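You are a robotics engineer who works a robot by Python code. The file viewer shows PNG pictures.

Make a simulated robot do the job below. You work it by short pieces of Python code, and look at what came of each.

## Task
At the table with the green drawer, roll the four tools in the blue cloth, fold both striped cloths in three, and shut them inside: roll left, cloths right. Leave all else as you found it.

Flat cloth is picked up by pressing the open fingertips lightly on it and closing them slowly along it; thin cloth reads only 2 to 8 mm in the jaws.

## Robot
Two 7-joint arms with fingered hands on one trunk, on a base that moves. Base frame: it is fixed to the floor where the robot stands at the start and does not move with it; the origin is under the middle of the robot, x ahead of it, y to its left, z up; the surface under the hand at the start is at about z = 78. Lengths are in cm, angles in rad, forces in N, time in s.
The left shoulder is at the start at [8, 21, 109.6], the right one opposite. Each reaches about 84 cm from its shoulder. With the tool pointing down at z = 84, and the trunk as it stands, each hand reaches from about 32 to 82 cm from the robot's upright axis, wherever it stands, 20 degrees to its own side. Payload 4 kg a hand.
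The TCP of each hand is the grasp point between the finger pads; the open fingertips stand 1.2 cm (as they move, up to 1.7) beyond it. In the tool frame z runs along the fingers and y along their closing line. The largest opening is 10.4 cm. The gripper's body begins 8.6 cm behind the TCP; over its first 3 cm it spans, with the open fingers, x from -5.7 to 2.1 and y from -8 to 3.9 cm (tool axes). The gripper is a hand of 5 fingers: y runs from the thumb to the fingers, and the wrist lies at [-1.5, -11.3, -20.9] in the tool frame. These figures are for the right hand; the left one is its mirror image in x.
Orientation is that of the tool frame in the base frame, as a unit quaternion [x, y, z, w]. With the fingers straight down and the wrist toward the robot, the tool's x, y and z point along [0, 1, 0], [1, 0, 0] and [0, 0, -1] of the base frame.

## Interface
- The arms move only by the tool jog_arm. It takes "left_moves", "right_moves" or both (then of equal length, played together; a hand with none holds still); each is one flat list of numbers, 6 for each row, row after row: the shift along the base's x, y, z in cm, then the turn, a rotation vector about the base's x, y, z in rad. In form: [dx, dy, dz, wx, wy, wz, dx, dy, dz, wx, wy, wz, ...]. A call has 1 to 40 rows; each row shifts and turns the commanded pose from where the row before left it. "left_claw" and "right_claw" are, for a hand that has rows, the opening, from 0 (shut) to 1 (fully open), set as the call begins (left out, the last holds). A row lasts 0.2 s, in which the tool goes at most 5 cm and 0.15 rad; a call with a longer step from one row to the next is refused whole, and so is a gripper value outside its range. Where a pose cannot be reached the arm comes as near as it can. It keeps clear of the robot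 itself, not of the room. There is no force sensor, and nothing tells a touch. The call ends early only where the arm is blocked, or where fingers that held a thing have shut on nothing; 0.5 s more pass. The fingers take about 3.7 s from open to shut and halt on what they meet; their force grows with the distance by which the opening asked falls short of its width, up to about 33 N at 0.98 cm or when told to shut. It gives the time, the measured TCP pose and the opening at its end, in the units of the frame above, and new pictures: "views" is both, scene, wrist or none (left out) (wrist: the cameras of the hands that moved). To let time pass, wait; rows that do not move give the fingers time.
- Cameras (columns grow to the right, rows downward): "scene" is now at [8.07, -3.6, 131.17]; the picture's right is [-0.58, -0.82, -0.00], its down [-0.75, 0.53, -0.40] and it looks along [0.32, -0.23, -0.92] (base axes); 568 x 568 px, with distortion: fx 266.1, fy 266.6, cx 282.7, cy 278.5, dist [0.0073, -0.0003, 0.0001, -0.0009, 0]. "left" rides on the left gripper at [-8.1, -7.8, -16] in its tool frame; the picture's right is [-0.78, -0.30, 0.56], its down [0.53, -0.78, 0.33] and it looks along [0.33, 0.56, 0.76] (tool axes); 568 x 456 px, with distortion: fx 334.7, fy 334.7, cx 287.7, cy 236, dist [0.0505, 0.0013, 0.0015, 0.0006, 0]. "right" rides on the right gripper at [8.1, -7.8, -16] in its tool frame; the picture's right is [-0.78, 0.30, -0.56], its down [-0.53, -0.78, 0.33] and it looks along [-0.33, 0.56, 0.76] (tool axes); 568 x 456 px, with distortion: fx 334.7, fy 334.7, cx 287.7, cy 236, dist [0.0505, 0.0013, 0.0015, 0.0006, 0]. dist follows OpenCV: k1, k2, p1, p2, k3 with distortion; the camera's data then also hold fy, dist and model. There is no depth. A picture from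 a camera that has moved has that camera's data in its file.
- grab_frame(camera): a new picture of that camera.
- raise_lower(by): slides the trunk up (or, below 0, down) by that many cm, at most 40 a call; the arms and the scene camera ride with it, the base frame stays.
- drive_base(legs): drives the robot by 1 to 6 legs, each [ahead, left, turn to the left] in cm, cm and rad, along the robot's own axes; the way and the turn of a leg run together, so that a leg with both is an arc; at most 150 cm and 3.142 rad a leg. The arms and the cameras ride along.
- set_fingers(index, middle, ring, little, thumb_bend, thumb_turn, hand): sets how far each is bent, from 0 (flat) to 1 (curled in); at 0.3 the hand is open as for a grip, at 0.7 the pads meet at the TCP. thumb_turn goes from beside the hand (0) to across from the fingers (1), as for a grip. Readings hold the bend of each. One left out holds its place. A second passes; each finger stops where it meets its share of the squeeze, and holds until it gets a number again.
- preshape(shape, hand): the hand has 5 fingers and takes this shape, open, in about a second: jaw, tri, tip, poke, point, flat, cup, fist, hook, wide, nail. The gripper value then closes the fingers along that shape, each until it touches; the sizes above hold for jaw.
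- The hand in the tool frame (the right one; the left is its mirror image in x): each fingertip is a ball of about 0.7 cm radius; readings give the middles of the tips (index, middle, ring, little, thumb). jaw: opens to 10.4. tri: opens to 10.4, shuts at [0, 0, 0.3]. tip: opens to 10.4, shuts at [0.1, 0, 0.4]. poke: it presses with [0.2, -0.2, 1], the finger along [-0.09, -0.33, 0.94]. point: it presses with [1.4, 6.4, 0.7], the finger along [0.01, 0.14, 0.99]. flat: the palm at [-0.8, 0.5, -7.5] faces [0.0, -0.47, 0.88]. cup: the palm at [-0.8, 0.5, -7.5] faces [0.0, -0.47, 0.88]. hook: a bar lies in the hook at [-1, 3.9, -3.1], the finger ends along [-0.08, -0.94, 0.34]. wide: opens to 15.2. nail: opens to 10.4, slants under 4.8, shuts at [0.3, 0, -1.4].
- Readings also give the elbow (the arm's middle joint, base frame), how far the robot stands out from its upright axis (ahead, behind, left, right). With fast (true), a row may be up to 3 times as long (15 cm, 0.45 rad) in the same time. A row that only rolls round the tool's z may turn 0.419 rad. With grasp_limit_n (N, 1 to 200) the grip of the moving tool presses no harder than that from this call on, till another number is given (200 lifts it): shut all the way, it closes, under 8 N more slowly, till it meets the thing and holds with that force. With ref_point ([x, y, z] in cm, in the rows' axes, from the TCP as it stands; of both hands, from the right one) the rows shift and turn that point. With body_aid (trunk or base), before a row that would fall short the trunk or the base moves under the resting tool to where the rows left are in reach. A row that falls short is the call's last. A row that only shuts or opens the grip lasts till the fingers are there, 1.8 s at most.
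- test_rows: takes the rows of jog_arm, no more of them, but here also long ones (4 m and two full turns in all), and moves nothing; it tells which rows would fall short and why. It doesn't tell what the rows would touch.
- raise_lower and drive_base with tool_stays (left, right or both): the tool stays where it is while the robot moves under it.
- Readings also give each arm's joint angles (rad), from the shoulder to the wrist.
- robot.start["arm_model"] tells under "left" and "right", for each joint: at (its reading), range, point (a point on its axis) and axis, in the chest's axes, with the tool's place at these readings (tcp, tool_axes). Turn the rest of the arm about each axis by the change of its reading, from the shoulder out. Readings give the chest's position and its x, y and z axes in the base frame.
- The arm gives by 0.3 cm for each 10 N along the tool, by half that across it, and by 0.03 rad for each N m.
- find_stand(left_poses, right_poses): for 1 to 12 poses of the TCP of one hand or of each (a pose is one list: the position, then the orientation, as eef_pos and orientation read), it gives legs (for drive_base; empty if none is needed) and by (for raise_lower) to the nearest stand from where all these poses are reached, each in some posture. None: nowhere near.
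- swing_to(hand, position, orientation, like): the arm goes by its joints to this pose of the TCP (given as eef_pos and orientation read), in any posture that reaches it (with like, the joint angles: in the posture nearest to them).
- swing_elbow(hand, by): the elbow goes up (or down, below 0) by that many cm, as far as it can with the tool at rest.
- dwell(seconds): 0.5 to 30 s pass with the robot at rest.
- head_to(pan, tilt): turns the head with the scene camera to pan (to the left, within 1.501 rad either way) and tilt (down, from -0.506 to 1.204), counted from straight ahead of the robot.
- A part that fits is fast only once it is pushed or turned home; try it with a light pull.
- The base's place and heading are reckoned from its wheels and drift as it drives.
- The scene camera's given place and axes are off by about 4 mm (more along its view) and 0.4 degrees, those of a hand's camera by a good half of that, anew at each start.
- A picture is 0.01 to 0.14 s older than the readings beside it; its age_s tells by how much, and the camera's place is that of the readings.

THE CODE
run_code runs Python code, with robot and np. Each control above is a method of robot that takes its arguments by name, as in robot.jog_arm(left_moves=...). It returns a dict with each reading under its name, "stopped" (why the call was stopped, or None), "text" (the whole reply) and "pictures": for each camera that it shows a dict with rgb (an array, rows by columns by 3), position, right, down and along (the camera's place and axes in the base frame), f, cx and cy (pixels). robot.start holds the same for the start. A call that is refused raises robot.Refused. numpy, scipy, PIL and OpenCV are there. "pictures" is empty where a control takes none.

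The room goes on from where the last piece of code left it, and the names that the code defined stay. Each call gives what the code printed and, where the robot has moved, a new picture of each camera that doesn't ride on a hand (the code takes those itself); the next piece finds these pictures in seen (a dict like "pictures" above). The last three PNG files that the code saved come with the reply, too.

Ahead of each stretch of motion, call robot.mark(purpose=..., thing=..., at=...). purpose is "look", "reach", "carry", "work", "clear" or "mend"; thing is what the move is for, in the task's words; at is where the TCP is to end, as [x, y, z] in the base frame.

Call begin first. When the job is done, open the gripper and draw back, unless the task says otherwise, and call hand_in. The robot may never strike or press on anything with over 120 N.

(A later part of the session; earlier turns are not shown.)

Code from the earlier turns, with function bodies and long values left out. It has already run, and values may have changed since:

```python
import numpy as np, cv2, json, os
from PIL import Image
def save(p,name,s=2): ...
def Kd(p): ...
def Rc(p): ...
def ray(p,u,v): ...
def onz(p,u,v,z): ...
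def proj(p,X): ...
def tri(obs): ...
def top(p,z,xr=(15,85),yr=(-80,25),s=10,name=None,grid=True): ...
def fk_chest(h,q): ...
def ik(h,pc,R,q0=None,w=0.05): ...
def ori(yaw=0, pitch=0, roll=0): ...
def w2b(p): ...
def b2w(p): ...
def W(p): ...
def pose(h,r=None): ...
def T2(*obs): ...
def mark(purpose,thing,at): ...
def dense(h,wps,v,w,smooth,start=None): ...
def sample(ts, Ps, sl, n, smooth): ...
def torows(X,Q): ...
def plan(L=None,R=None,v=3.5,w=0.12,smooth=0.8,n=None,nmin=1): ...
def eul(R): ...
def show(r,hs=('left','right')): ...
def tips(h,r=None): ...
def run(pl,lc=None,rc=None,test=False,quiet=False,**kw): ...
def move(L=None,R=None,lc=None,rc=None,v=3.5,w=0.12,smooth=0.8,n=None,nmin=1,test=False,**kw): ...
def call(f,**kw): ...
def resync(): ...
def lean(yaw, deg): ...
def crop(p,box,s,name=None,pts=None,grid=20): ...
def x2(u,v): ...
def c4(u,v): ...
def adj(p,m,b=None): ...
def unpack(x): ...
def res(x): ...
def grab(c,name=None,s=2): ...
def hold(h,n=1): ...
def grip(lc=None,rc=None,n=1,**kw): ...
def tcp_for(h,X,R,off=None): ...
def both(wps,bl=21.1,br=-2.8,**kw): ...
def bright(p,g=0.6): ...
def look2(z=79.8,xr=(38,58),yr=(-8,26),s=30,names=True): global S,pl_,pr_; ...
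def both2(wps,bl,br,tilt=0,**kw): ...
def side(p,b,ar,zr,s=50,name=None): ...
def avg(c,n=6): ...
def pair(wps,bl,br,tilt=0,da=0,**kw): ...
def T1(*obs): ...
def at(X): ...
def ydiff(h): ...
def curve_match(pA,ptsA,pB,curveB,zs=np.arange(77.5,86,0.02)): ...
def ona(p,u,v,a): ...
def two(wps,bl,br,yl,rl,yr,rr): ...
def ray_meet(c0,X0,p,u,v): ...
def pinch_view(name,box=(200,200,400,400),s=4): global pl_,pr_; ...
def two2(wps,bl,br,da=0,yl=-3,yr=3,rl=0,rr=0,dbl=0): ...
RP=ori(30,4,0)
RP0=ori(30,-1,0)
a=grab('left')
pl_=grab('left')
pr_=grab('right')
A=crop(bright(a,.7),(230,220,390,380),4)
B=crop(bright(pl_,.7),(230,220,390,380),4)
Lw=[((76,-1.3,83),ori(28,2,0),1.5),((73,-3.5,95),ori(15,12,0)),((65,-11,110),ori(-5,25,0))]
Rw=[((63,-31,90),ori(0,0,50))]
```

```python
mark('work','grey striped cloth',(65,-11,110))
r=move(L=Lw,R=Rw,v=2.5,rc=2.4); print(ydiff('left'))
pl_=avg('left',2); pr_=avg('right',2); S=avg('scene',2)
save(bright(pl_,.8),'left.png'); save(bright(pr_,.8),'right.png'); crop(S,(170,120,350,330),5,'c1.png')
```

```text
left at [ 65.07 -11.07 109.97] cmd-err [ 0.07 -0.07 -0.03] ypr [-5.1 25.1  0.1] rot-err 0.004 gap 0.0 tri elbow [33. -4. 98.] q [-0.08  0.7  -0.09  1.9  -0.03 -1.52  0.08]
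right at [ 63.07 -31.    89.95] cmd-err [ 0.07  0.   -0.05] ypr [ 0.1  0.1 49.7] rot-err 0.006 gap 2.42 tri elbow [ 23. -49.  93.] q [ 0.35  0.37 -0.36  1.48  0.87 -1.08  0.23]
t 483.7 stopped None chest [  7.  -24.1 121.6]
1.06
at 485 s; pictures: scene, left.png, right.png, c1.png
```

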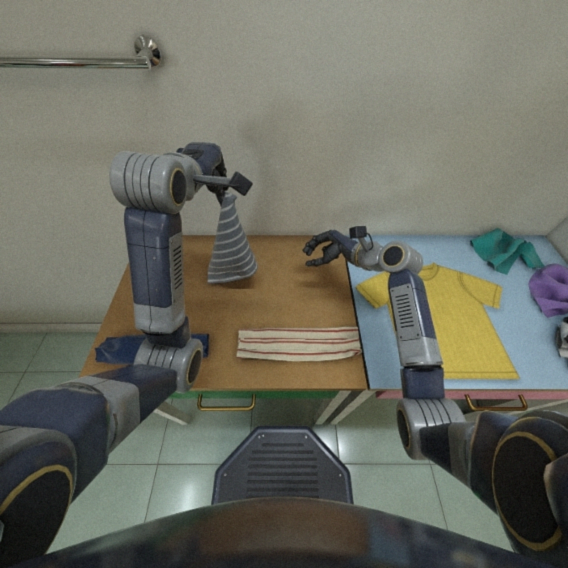

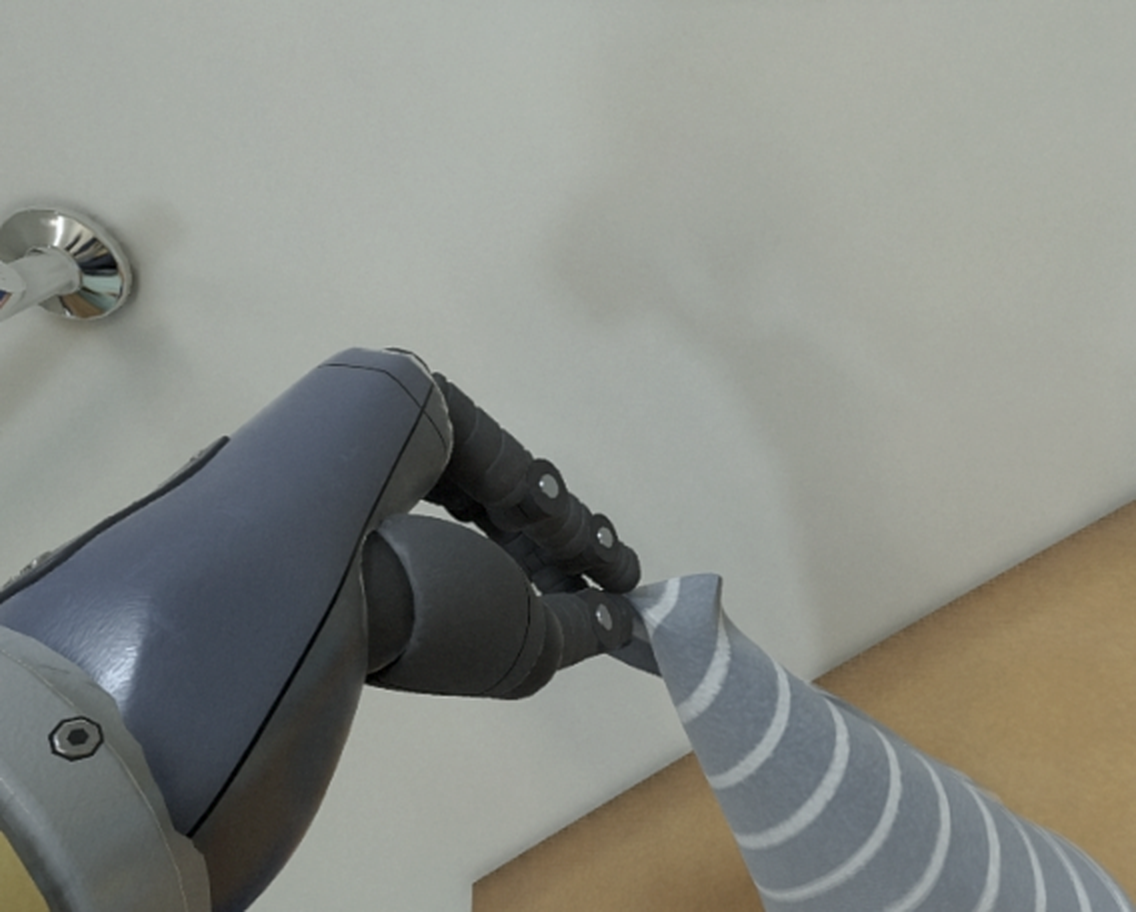

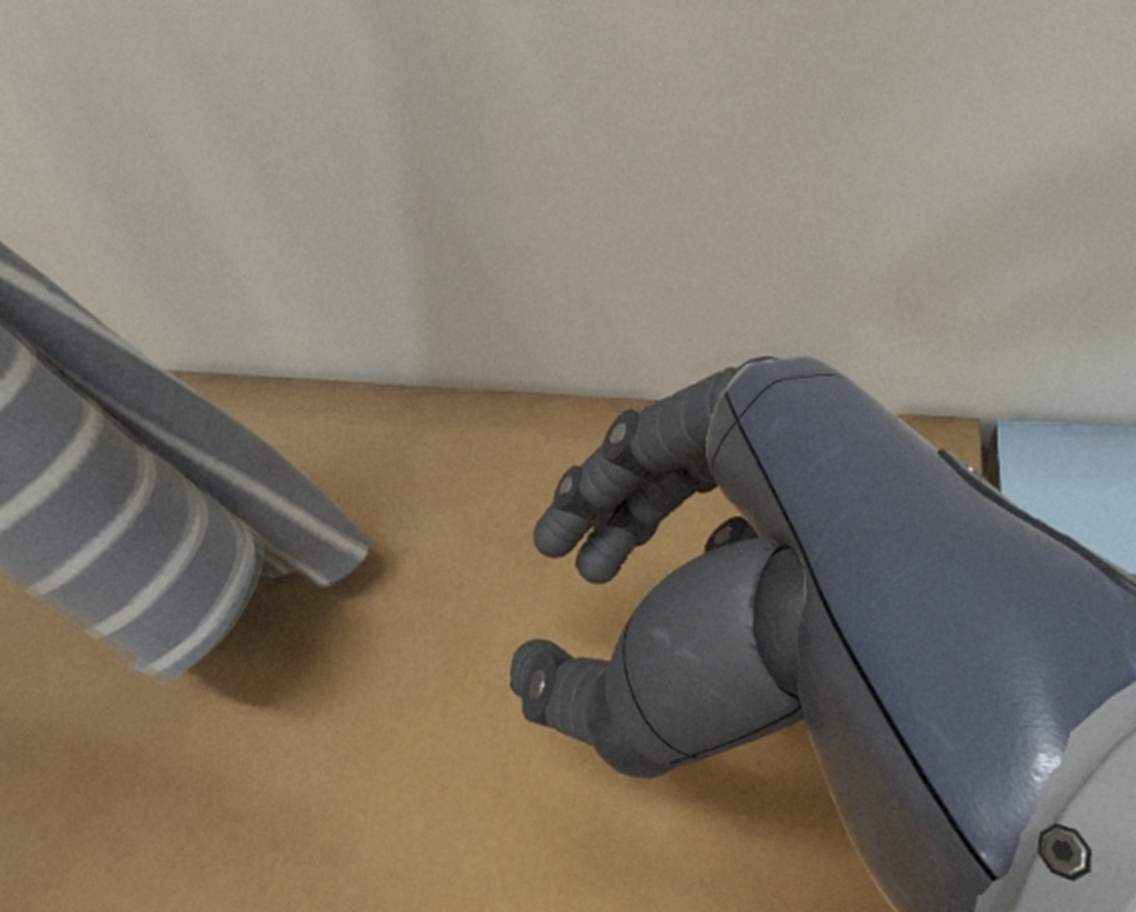

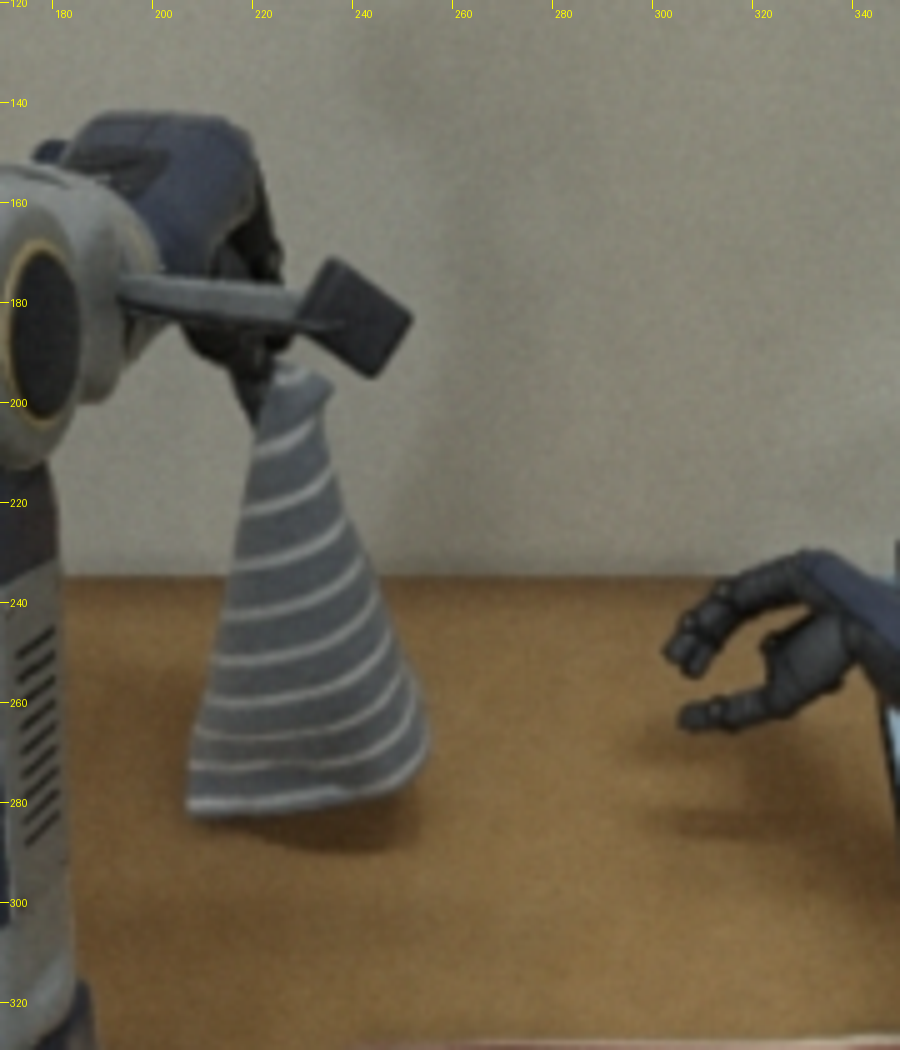

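```python
pl_=avg('left',6); pr_=avg('right',6); S=avg('scene',6)
crop(bright(pr_,.65),(0,110,200,360),5,'c1.png')
crop(bright(pl_,.8),(290,270,568,456),4,'c2.png')
print(pr_['position'],S['position'],pl_['position'])
print(T1((pr_,81,340),(S,207.5,282)))
```

```text
[ 55.12193823 -38.08543131 106.57983346] [ 17.6727445  -24.23254832 144.16122653] [ 50.10423488 -17.97355299 121.15752841]
(array([62.01, -2.31, 76.71]), [[-4.5, -15.4], [2.8, 5.4]])
at 489 s; pictures: c1.png, c2.png
```

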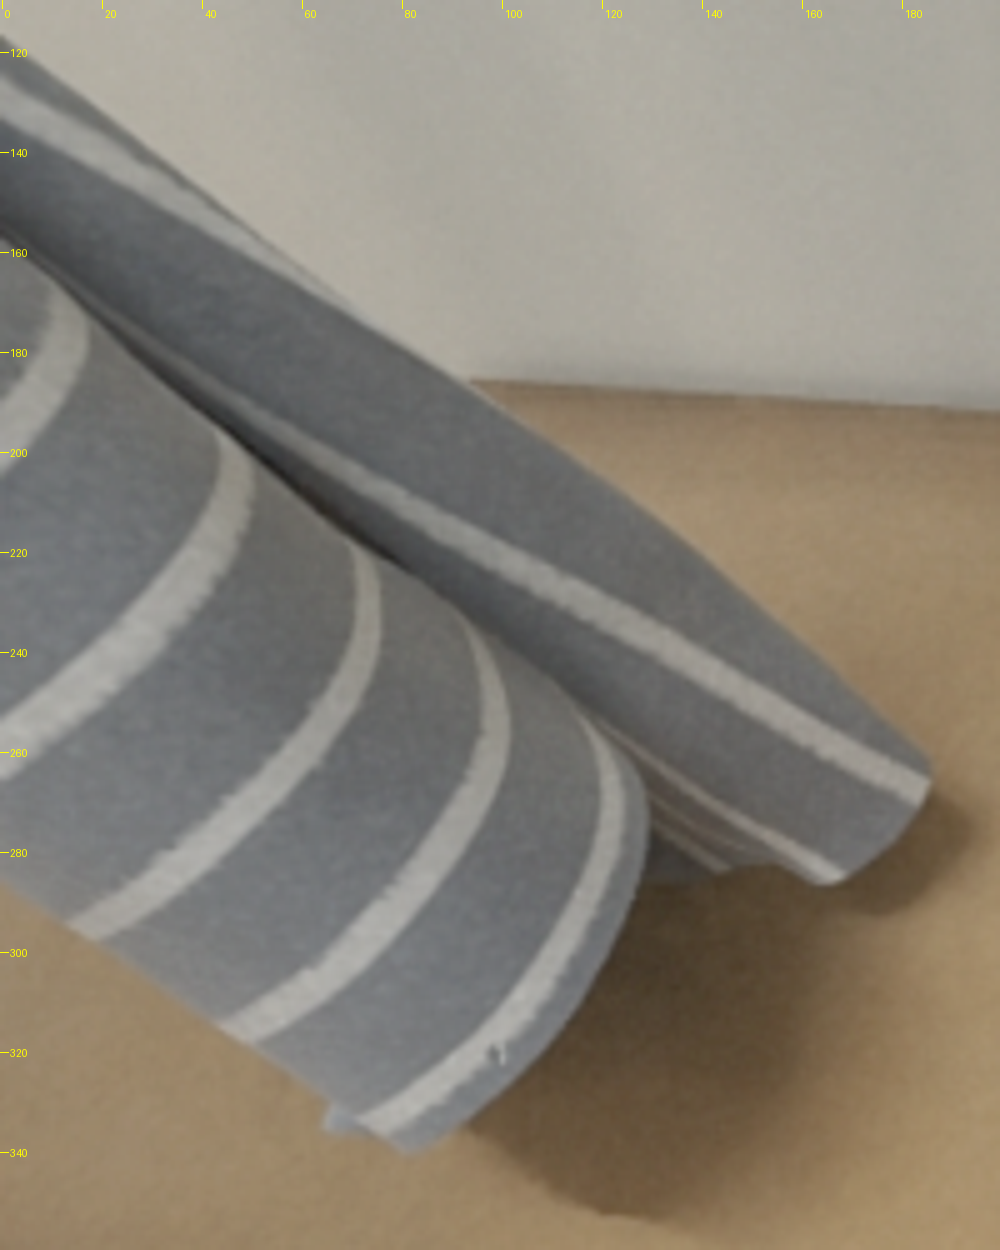

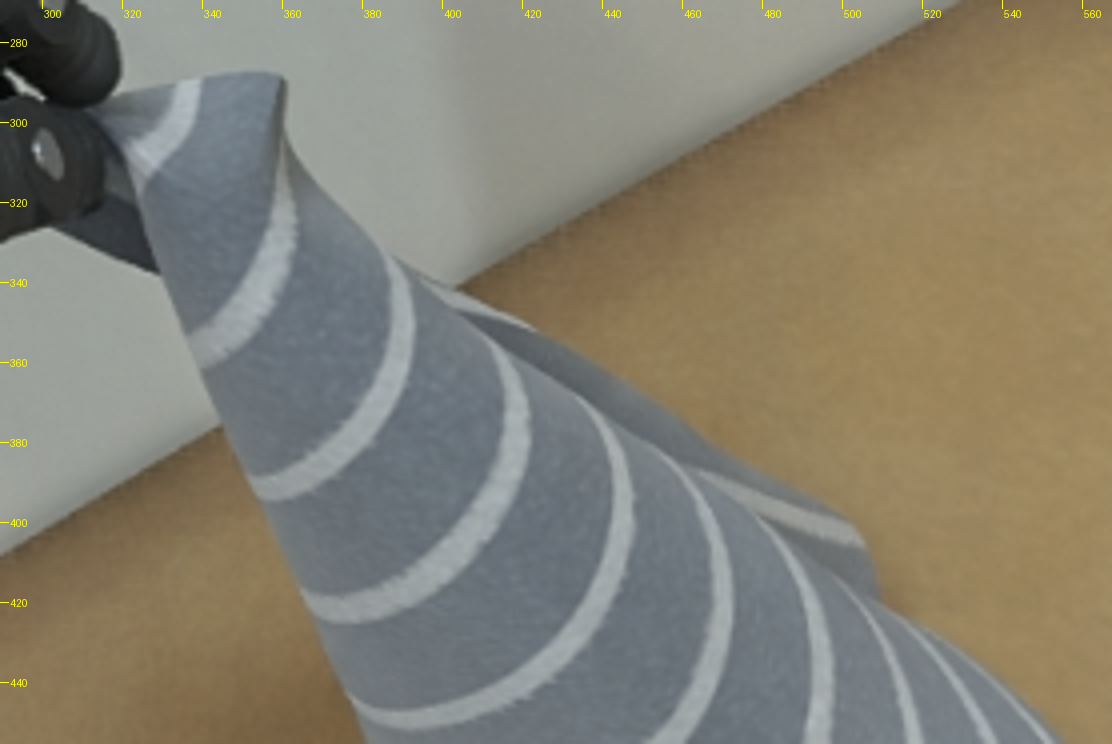

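```python
crop(bright(S,.8),(195,235,270,300),14,'c1.png',grid=10)
crop(bright(pr_,.65),(40,240,160,360),9,'c2.png',grid=10)
```

```text
at 489 s; pictures: c1.png, c2.png
```

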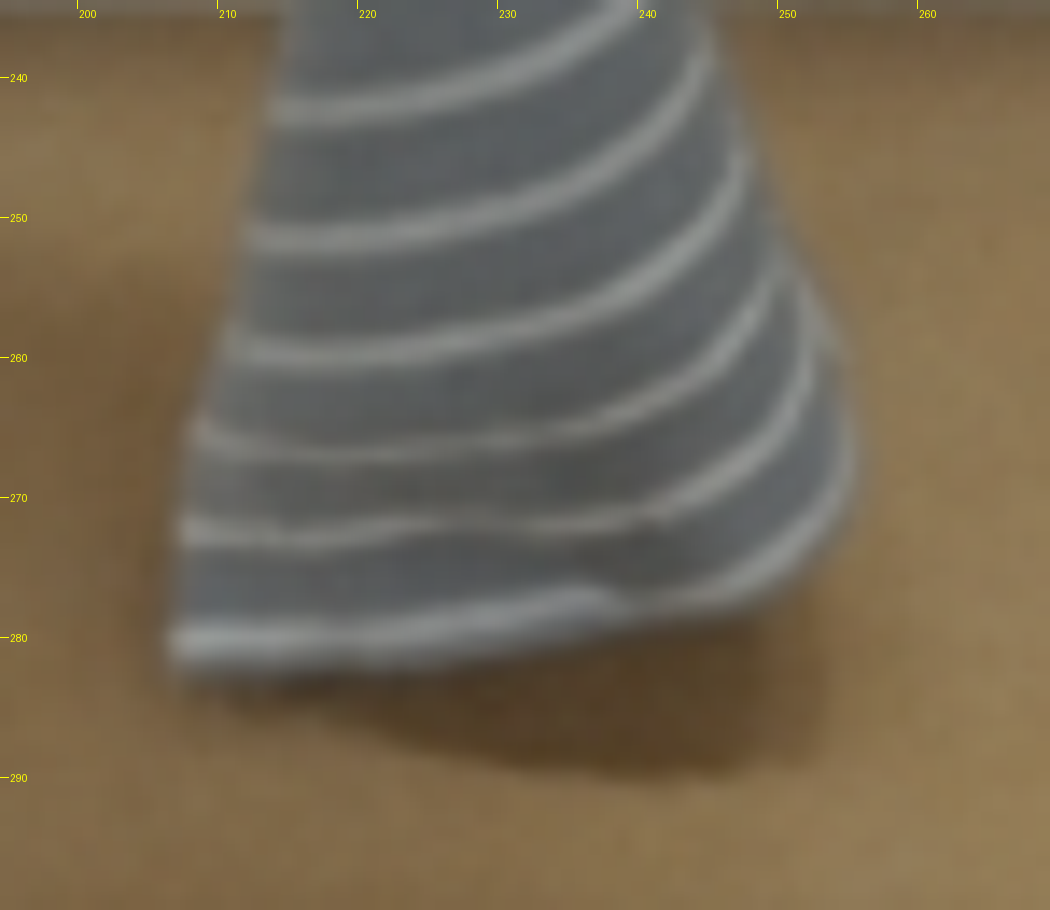

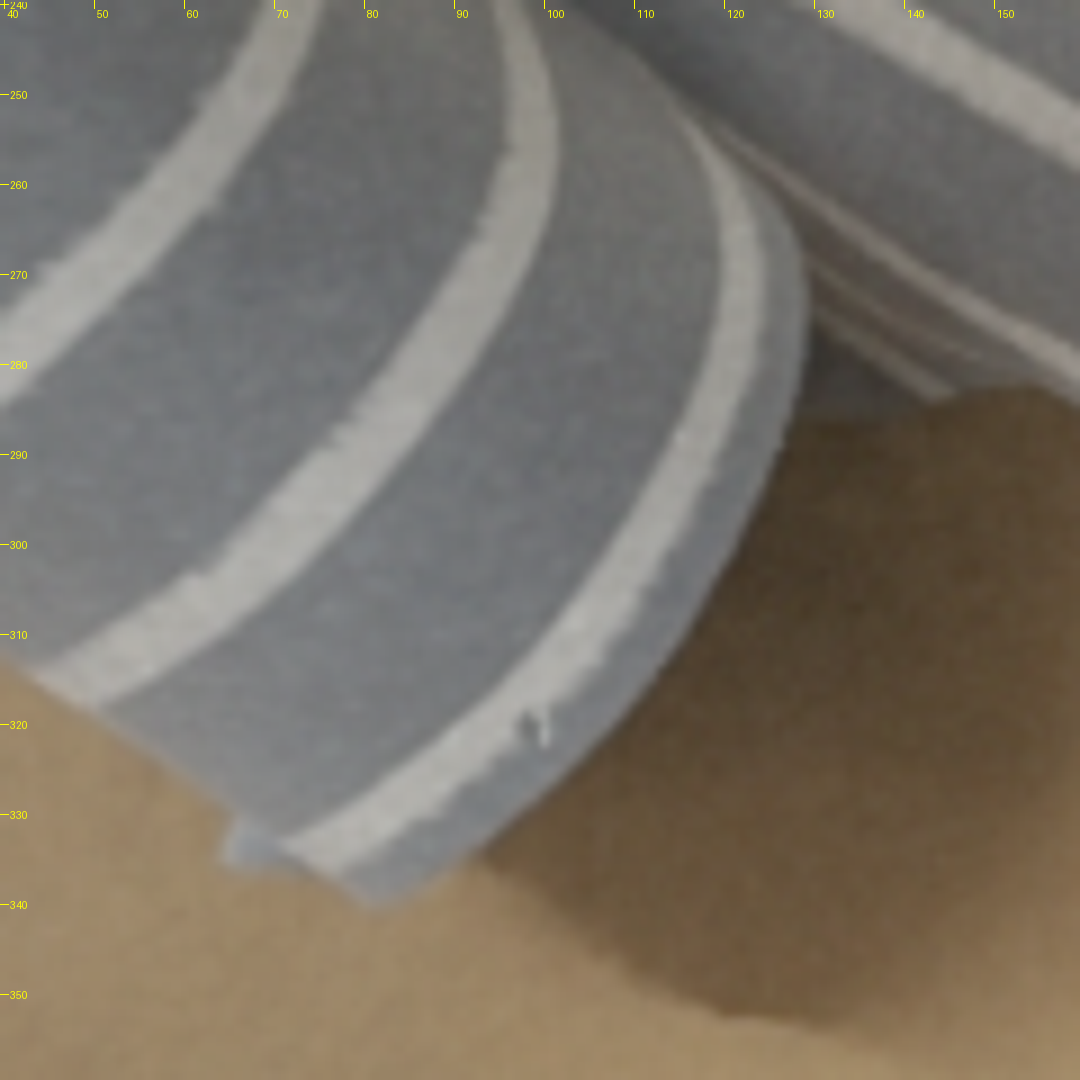

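```python
print('S',T1((pr_,65,336),(S,206.7,283)))
cs=[(207,280),(220,279.7),(230,278),(236,277),(241,277.3),(246,276.5),(250,274),(253.5,270.5),(254.7,266),(254,261),(252,257)]
print(curve_match(pr_,[(74,334),(85,327),(98,318),(107,306),(115,293),(120,281),(122,270),(120.5,261),(116,253)],S,cs,zs=np.arange(77.5,95,0.02)))
cs2=[(207.5,272.3),(216,273),(226,271.8),(235,272),(242,271),(248,267.5),(251.3,263),(252,258),(251,254)]
print(curve_match(pr_,[(47,316),(60,308),(72,297),(85,283),(95,269),(99,256),(97.5,245),(93,234)],S,cs2,zs=np.arange(77.5,95,0.02)))
print('far band',T1((pr_,185,266),(pl_,505,405)))
```

```text
S (array([61.3 , -2.2 , 78.12]), [[-2.7, -10.9], [1.8, 3.8]])
[[ 59.1  -14.26  86.36   0.  ]
 [ 59.57 -15.73  87.18   0.  ]
 [ 61.64 -11.17  82.6    0.  ]
 [ 61.32 -16.61  87.4    0.  ]
 [ 62.4  -16.59  87.46   0.  ]
 [ 63.39 -16.42  87.58   0.1 ]
 [ 64.28 -16.02  87.7    0.  ]
 [ 64.84 -15.77  88.12   1.2 ]
 [ 65.09 -15.69  88.86   3.7 ]]
[[ 59.43 -13.12  88.3    0.  ]
 [ 59.85 -15.31  89.5    0.  ]
 [ 62.7   -7.79  83.58   0.  ]
 [ 61.84 -16.09  89.74   0.  ]
 [ 63.02 -16.04  89.76   0.  ]
 [ 64.01 -15.76  89.96   0.3 ]
 [ 64.59 -15.66  90.56   3.4 ]
 [ 64.98 -15.62  91.38   6.6 ]]
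far band (array([ 68.86, -15.87,  81.28]), [[-0.4, 1.2], [-0.9, -1.4]])
at 489 s; pictures: none, as the robot has not moved
```

```python
RQ=ori(12,0,66)
mark('reach','grey striped cloth',(62.8,-15,88.5))
r=move(R=[((63.8,-22.5,89.2),RQ)],rc=4.6,v=2.5)
print(tips('right'))
prA=pr_
pr_=avg('right',4); S=avg('scene',4)
save(bright(pr_,.7),'right.png'); crop(bright(S,.8),(195,215,315,305),9,'c1.png',grid=10)
```

```text
right at [ 63.87 -22.47  89.21] cmd-err [0.07 0.03 0.01] ypr [12.   0.1 66.1] rot-err 0.001 gap 4.49 tri elbow [ 27. -48.  94.] q [ 0.2   0.5  -0.37  1.11  1.34 -1.   -0.03]
t 490.3 stopped None chest [  7.  -24.  121.6]
[[ 66.72 -21.11  89.82]
 [ 66.78 -21.78  88.34]
 [ 64.49 -28.63  89.22]
 [ 64.45 -29.6   88.46]
 [ 60.72 -22.81  88.97]]
at 490 s; pictures: scene, right.png, c1.png
```

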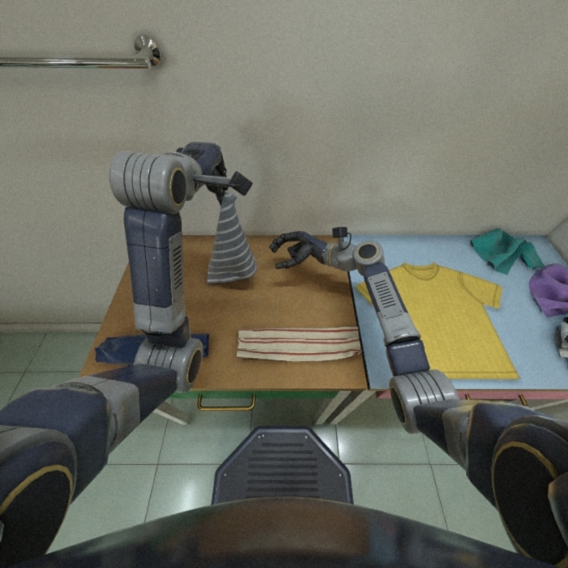

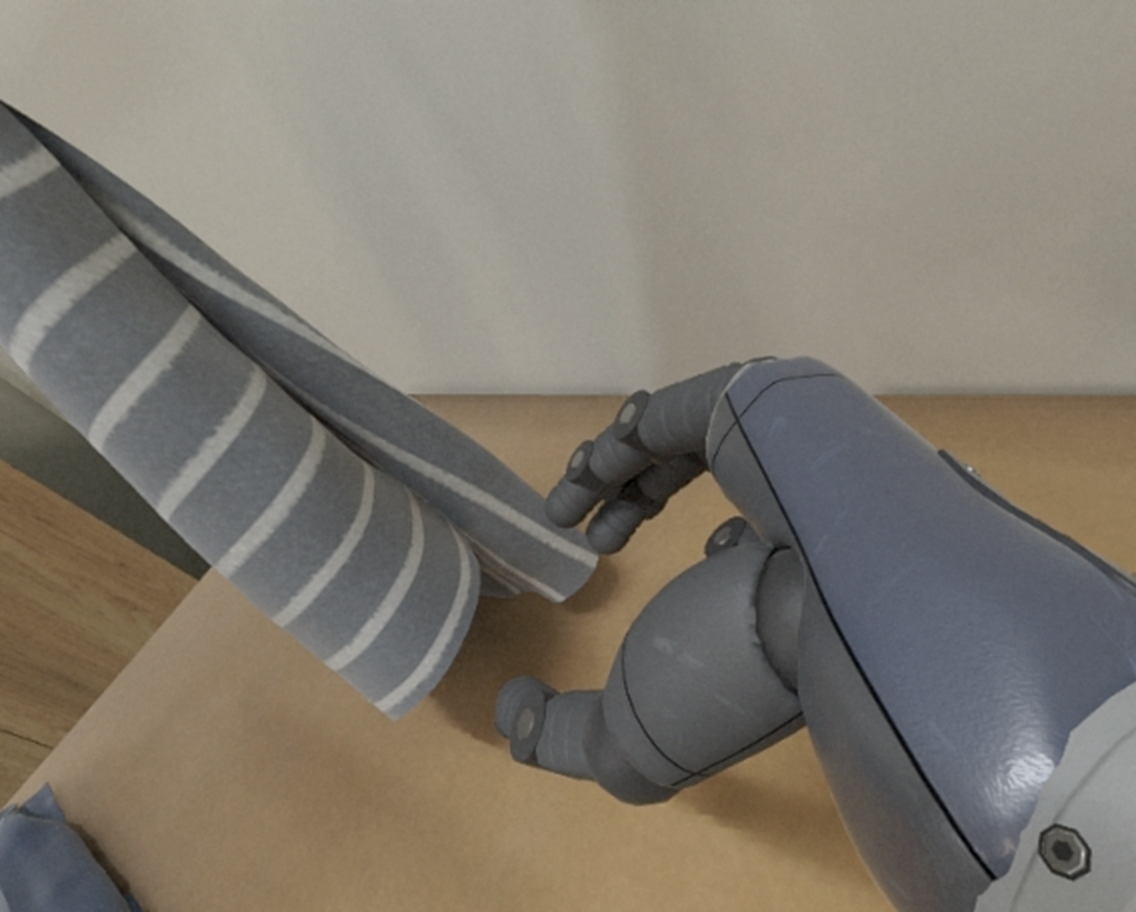

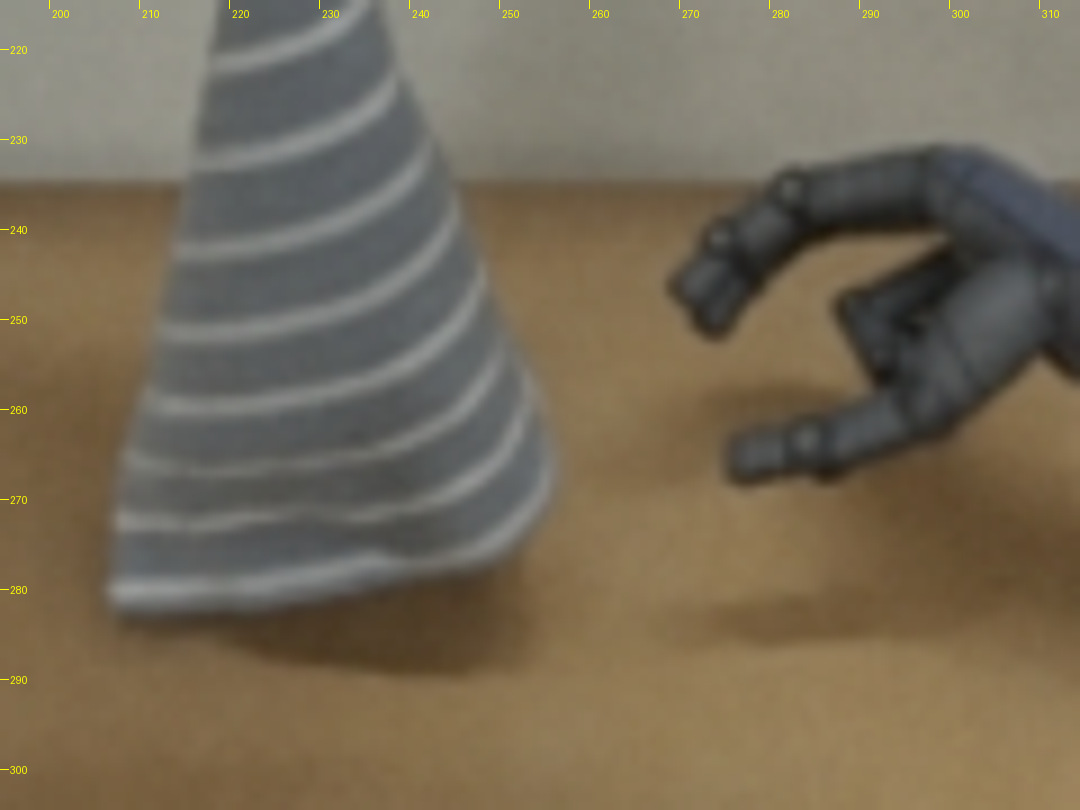

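```python
crop(bright(pr_,.65),(110,160,310,370),5,'c1.png',grid=10)
cs=[(207,280),(220,279.7),(230,278),(236,277),(241,277.3),(246,276.5),(250,274),(253.5,270.5),(254.7,266),(254,261),(252,257)]
cA=[(74,334),(85,327),(98,318),(107,306),(115,293),(120,281),(122,270),(120.5,261),(116,253)]
print(curve_match(pr_,[(193,353),(204,343),(215,331),(226,314),(233,297),(235,283),(232,272),(227,263)],prA,cA,zs=np.arange(84,95,0.02)))
print(curve_match(pr_,[(193,353),(204,343),(215,331),(226,314),(233,297),(235,283),(232,272),(227,263)],S,cs,zs=np.arange(84,95,0.02)))
# far band stripe
cF=[(50,195),(75,208),(100,221),(125,234),(150,248),(185,266)]
print(curve_match(pr_,[(175,214),(200,229),(225,242),(250,256),(275,269),(298,281)],prA,cF,zs=np.arange(78,100,0.02)))
print(curve_match(pr_,[(225,242),(250,256),(275,269),(298,281)],pl_,[(463,387),(485,396),(505,405)],zs=np.arange(78,100,0.02)))
```

```text
[[ 59.02 -21.9   92.18   0.  ]
 [ 59.97 -18.08  88.74   0.3 ]
 [ 61.65 -12.8   84.     0.4 ]
 [ 63.26 -12.86  84.     1.  ]
 [ 64.86 -12.45  84.     0.7 ]
 [ 66.17 -11.63  84.     0.2 ]
 [ 66.73 -11.6   84.96   0.1 ]
 [ 66.92 -11.88  86.18   3.5 ]]
[[ 59.31 -14.42  86.06   0.1 ]
 [ 60.43 -12.61  84.16   0.  ]
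 [ 61.13 -16.52  87.16   0.1 ]
 [ 62.47 -16.58  87.18   0.1 ]
 [ 63.78 -16.34  87.26   0.1 ]
 [ 64.81 -15.84  87.4    0.  ]
 [ 65.34 -15.62  88.04   2.5 ]
 [ 65.61 -15.52  88.82   5.2 ]]
[[ 67.03 -11.33  92.5    0.  ]
 [ 66.67 -13.77  91.34   0.1 ]
 [ 67.28 -14.    89.02   0.1 ]
 [ 67.67 -14.81  86.76   0.1 ]
 [ 68.45 -15.09  83.82   0.  ]
 [ 69.05 -15.79  81.18   0.4 ]]
[[ 67.02 -14.64  89.44   0.1 ]
 [ 67.58 -15.01  86.92   0.  ]
 [ 68.34 -15.32  84.04   0.  ]
 [ 69.13 -15.63  81.     0.  ]]
at 490 s; pictures: c1.png
```

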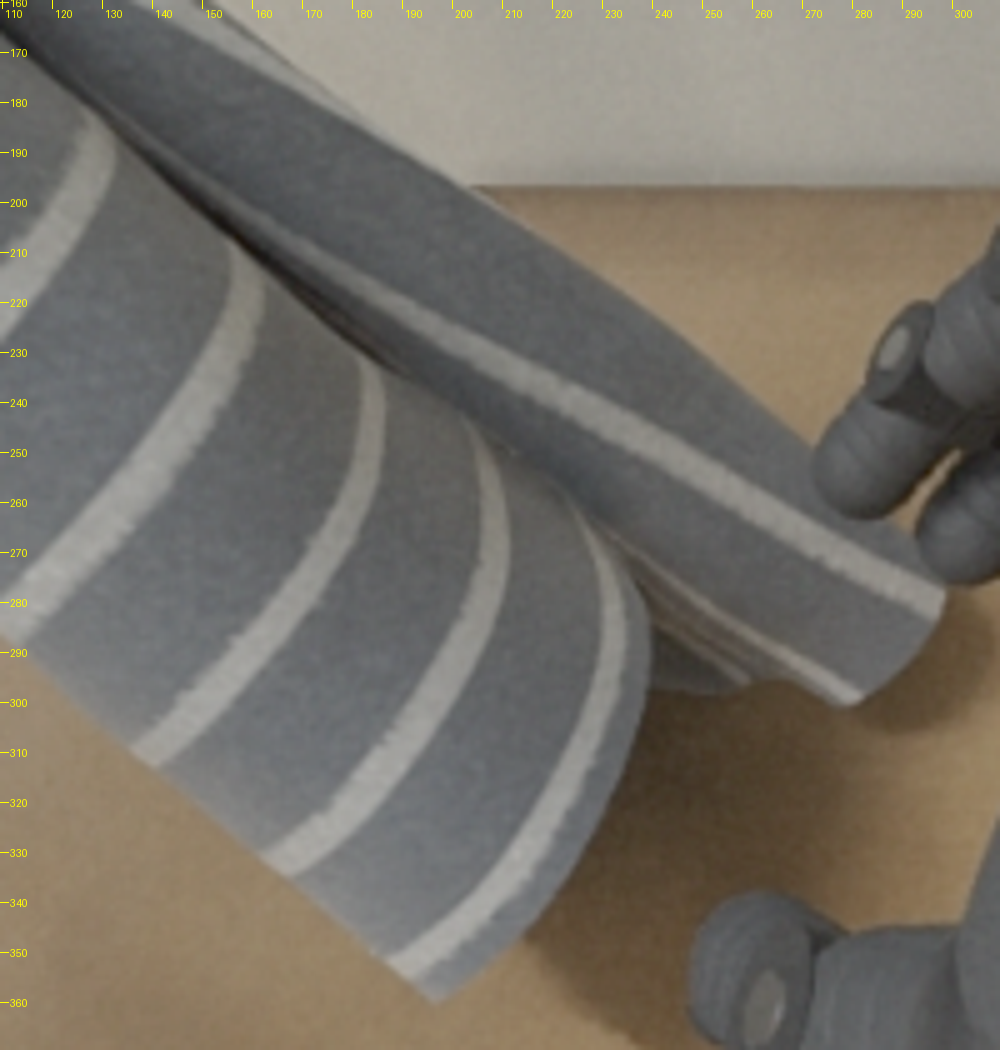

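```python
RQ=ori(8,0,68)
r=move(R=[((63.0,-18.5,88.4),RQ,1.8),((62.5,-15.0,88.3),RQ,1.2)],rc=5.7)
print(tips('right'))
a=grab('right'); S0=grab('scene')
crop(bright(a,.65),(160,190,360,400),5,'c1.png',grid=10); crop(bright(S0,.8),(195,215,315,305),9,'c2.png',grid=10)
```

```text
right at [ 62.54 -14.93  88.22] cmd-err [ 0.04  0.07 -0.08] ypr [ 8.5  0.3 67.8] rot-err 0.005 gap 5.58 tri elbow [ 26. -46.  94.] q [ 0.03  0.43 -0.4   1.14  1.31 -0.75  0.06]
t 492.2 stopped None chest [  7.  -24.  121.6]
[[ 65.91 -13.71  88.87]
 [ 65.98 -14.33  87.37]
 [ 62.76 -21.12  88.04]
 [ 62.65 -22.06  87.25]
 [ 58.96 -15.12  88.09]]
at 492 s; pictures: scene, c1.png, c2.png
```

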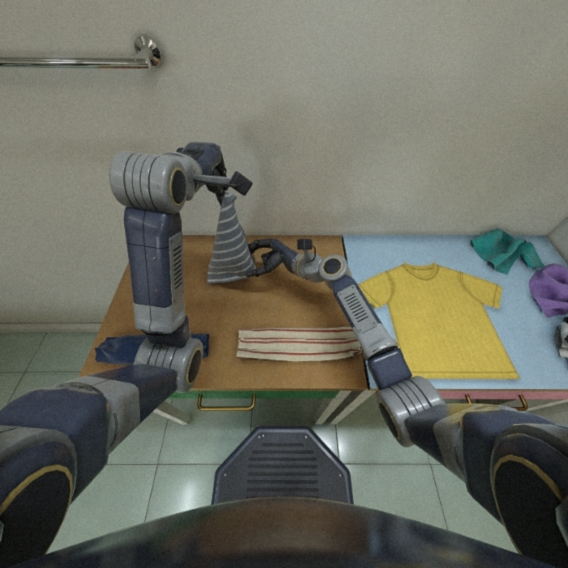

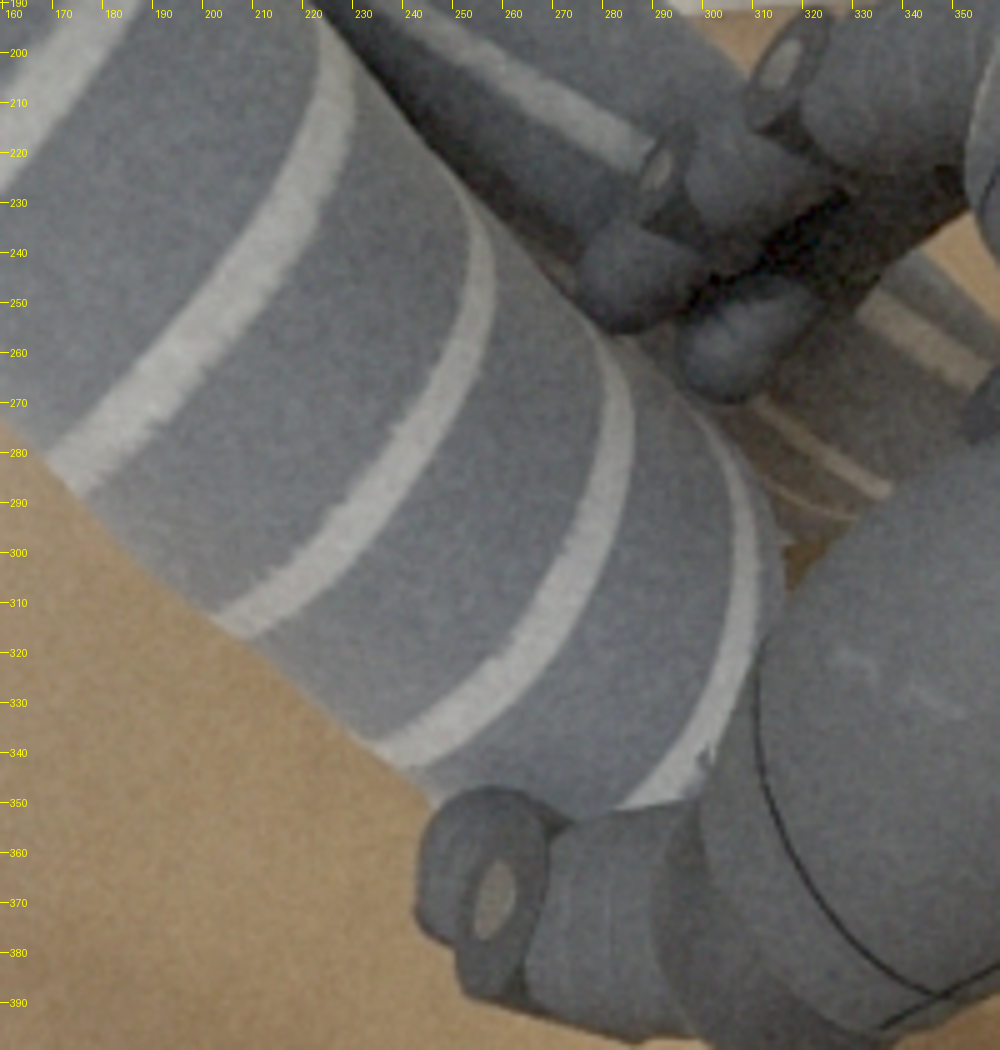

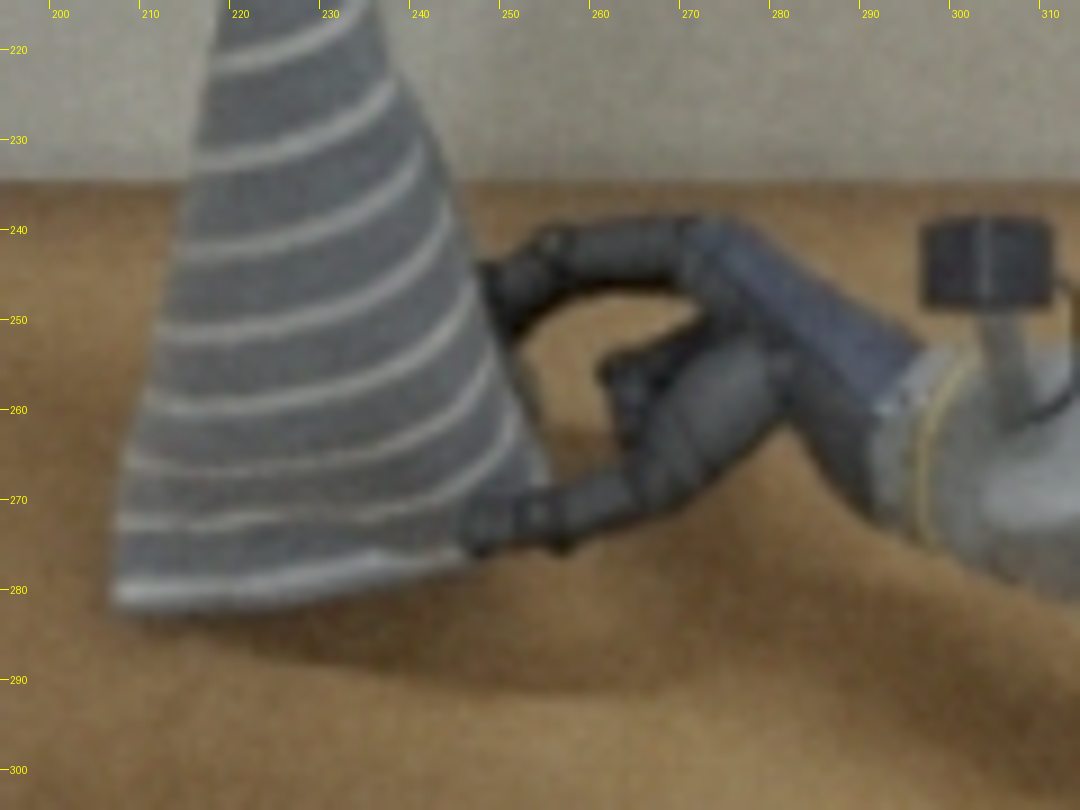

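```python
r=move(R=[((62.45,-14.5,88.3),RQ)],rc=0,n=13,grasp_limit_n=6); print(ydiff('right'),ydiff('left'))
pr_=grab('right'); S=grab('scene')
save(bright(pr_,.7),'right.png'); crop(bright(S,.8),(195,185,315,305),9,'c2.png',grid=10)
```

```text
right at [ 62.53 -14.47  88.29] cmd-err [ 0.08  0.03 -0.01] ypr [ 8.5  0.3 67.8] rot-err 0.005 gap 0.0 tri elbow [ 26. -46.  94.] q [ 0.02  0.44 -0.4   1.14  1.3  -0.74  0.07]
t 497.6 stopped None chest [  7.  -24.  121.6]
1.27 1.06
at 498 s; pictures: scene, right.png, c2.png
```

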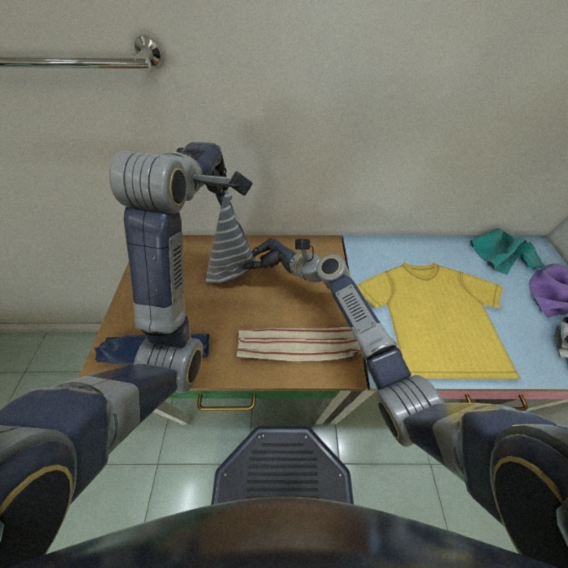

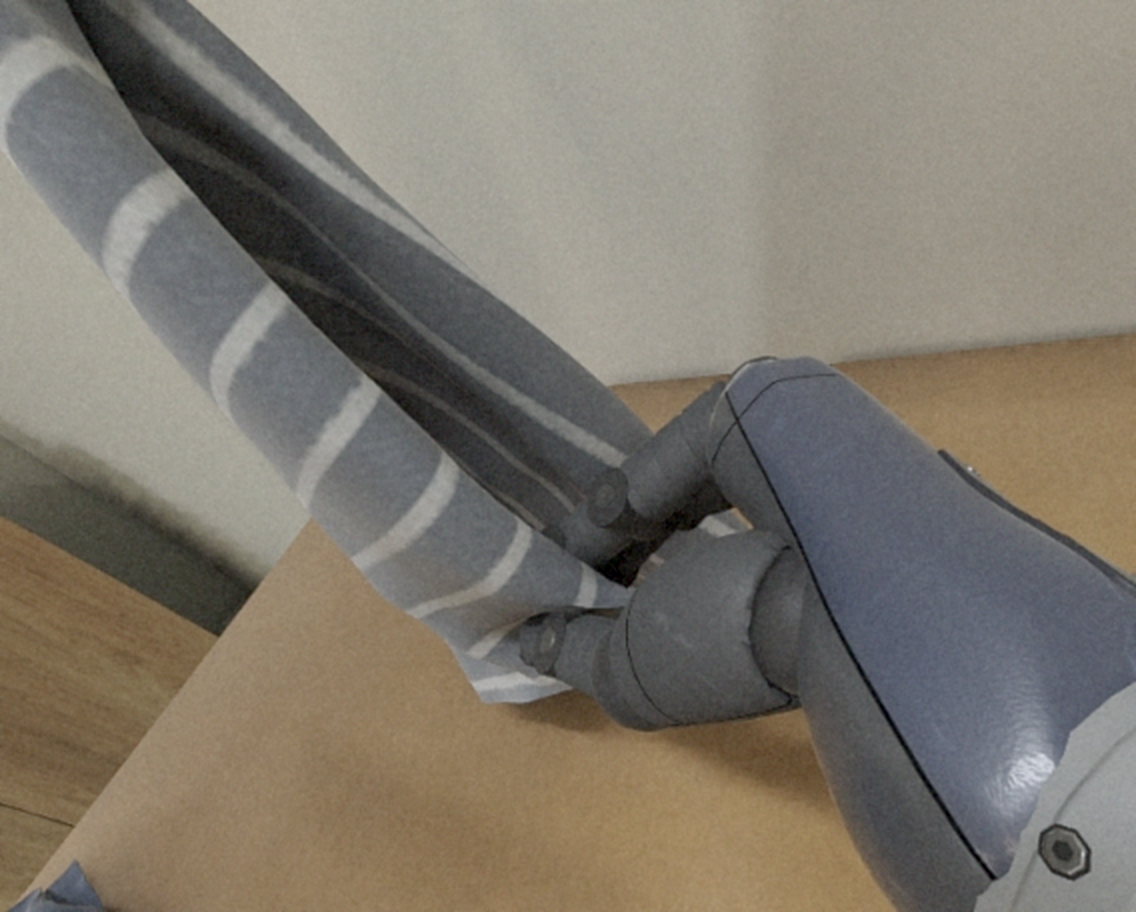

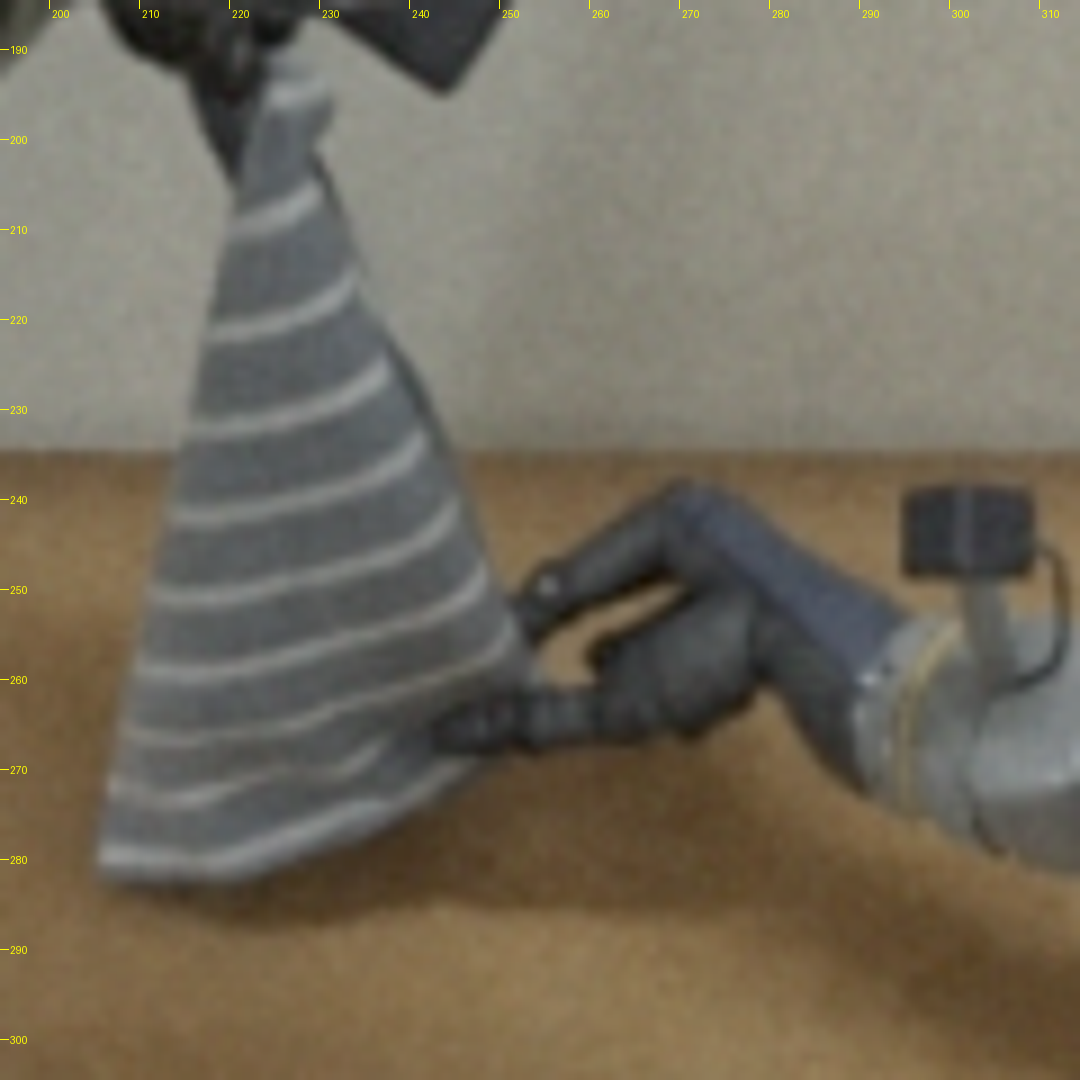

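```python
PL=np.array([65,-11.5,110.])
def arc(deg,rad=21.2,da=0): 
    t=np.radians(deg); q=np.sqrt(rad**2-da**2); return (PL[0]+da,PL[1]-q*np.sin(t),PL[2]-q*np.cos(t))
Rw=[(arc(25,21.4,-2),ori(6,4,58)),(arc(42,21.3,-1.3),ori(4,10,45)),(arc(60,21.2,-0.6),ori(2,17,29)),(arc(78,21.1,0),ori(0,22,14))]
Lw=[(PL,ori(0,25,-7))]
move(L=Lw,R=Rw,v=2.2,test=True)
mark('work','grey striped cloth',arc(78,21.1))
r=move(L=Lw,R=Rw,v=2.2); print(ydiff('left'),ydiff('right'))
pl_=grab('left'); pr_=grab('right'); S=avg('scene',3)
save(bright(pl_,.8),'left.png'); save(bright(pr_,.8),'right.png'); crop(bright(S,.8),(170,120,400,330),5,'c1.png')
```

```text
14 rows: every row is in reach
left fingertips at the last pose, as now bent (base frame): [[57.3, -33.9, 109.8], [58.1, -32.3, 109.5], [55.4, -28.9, 115.4], [55.6, -27.6, 115.6], [56.7, -32.8, 109.2]]
right fingertips at the last pose, as now bent (base frame): [[50.9, -51.4, 105.5], [50.5, -53.0, 105.0], [46.3, -55.0, 110.8], [45.5, -56.0, 110.9], [49.5, -51.9, 104.8]]
left at [ 65.14 -11.55 109.89] cmd-err [ 0.14 -0.05 -0.11] ypr [-0.1 25.2 -6.9] rot-err 0.004 gap 0.0 tri elbow [32. -5. 97.] q [-0.12  0.68 -0.06  1.91 -0.07 -1.51  0.22]
right at [ 65.06 -32.17 105.59] cmd-err [ 0.06 -0.03 -0.02] ypr [-0.4 21.9 13.8] rot-err 0.008 gap 0.0 tri elbow [ 31. -49.  97.] q [ 0.16  0.65 -0.51  1.86  0.05 -1.41  0.59]
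t 500.9 stopped None chest [  7.  -24.  121.7]
1.06 1.27
at 502 s; pictures: scene, left.png, right.png, c1.png
```

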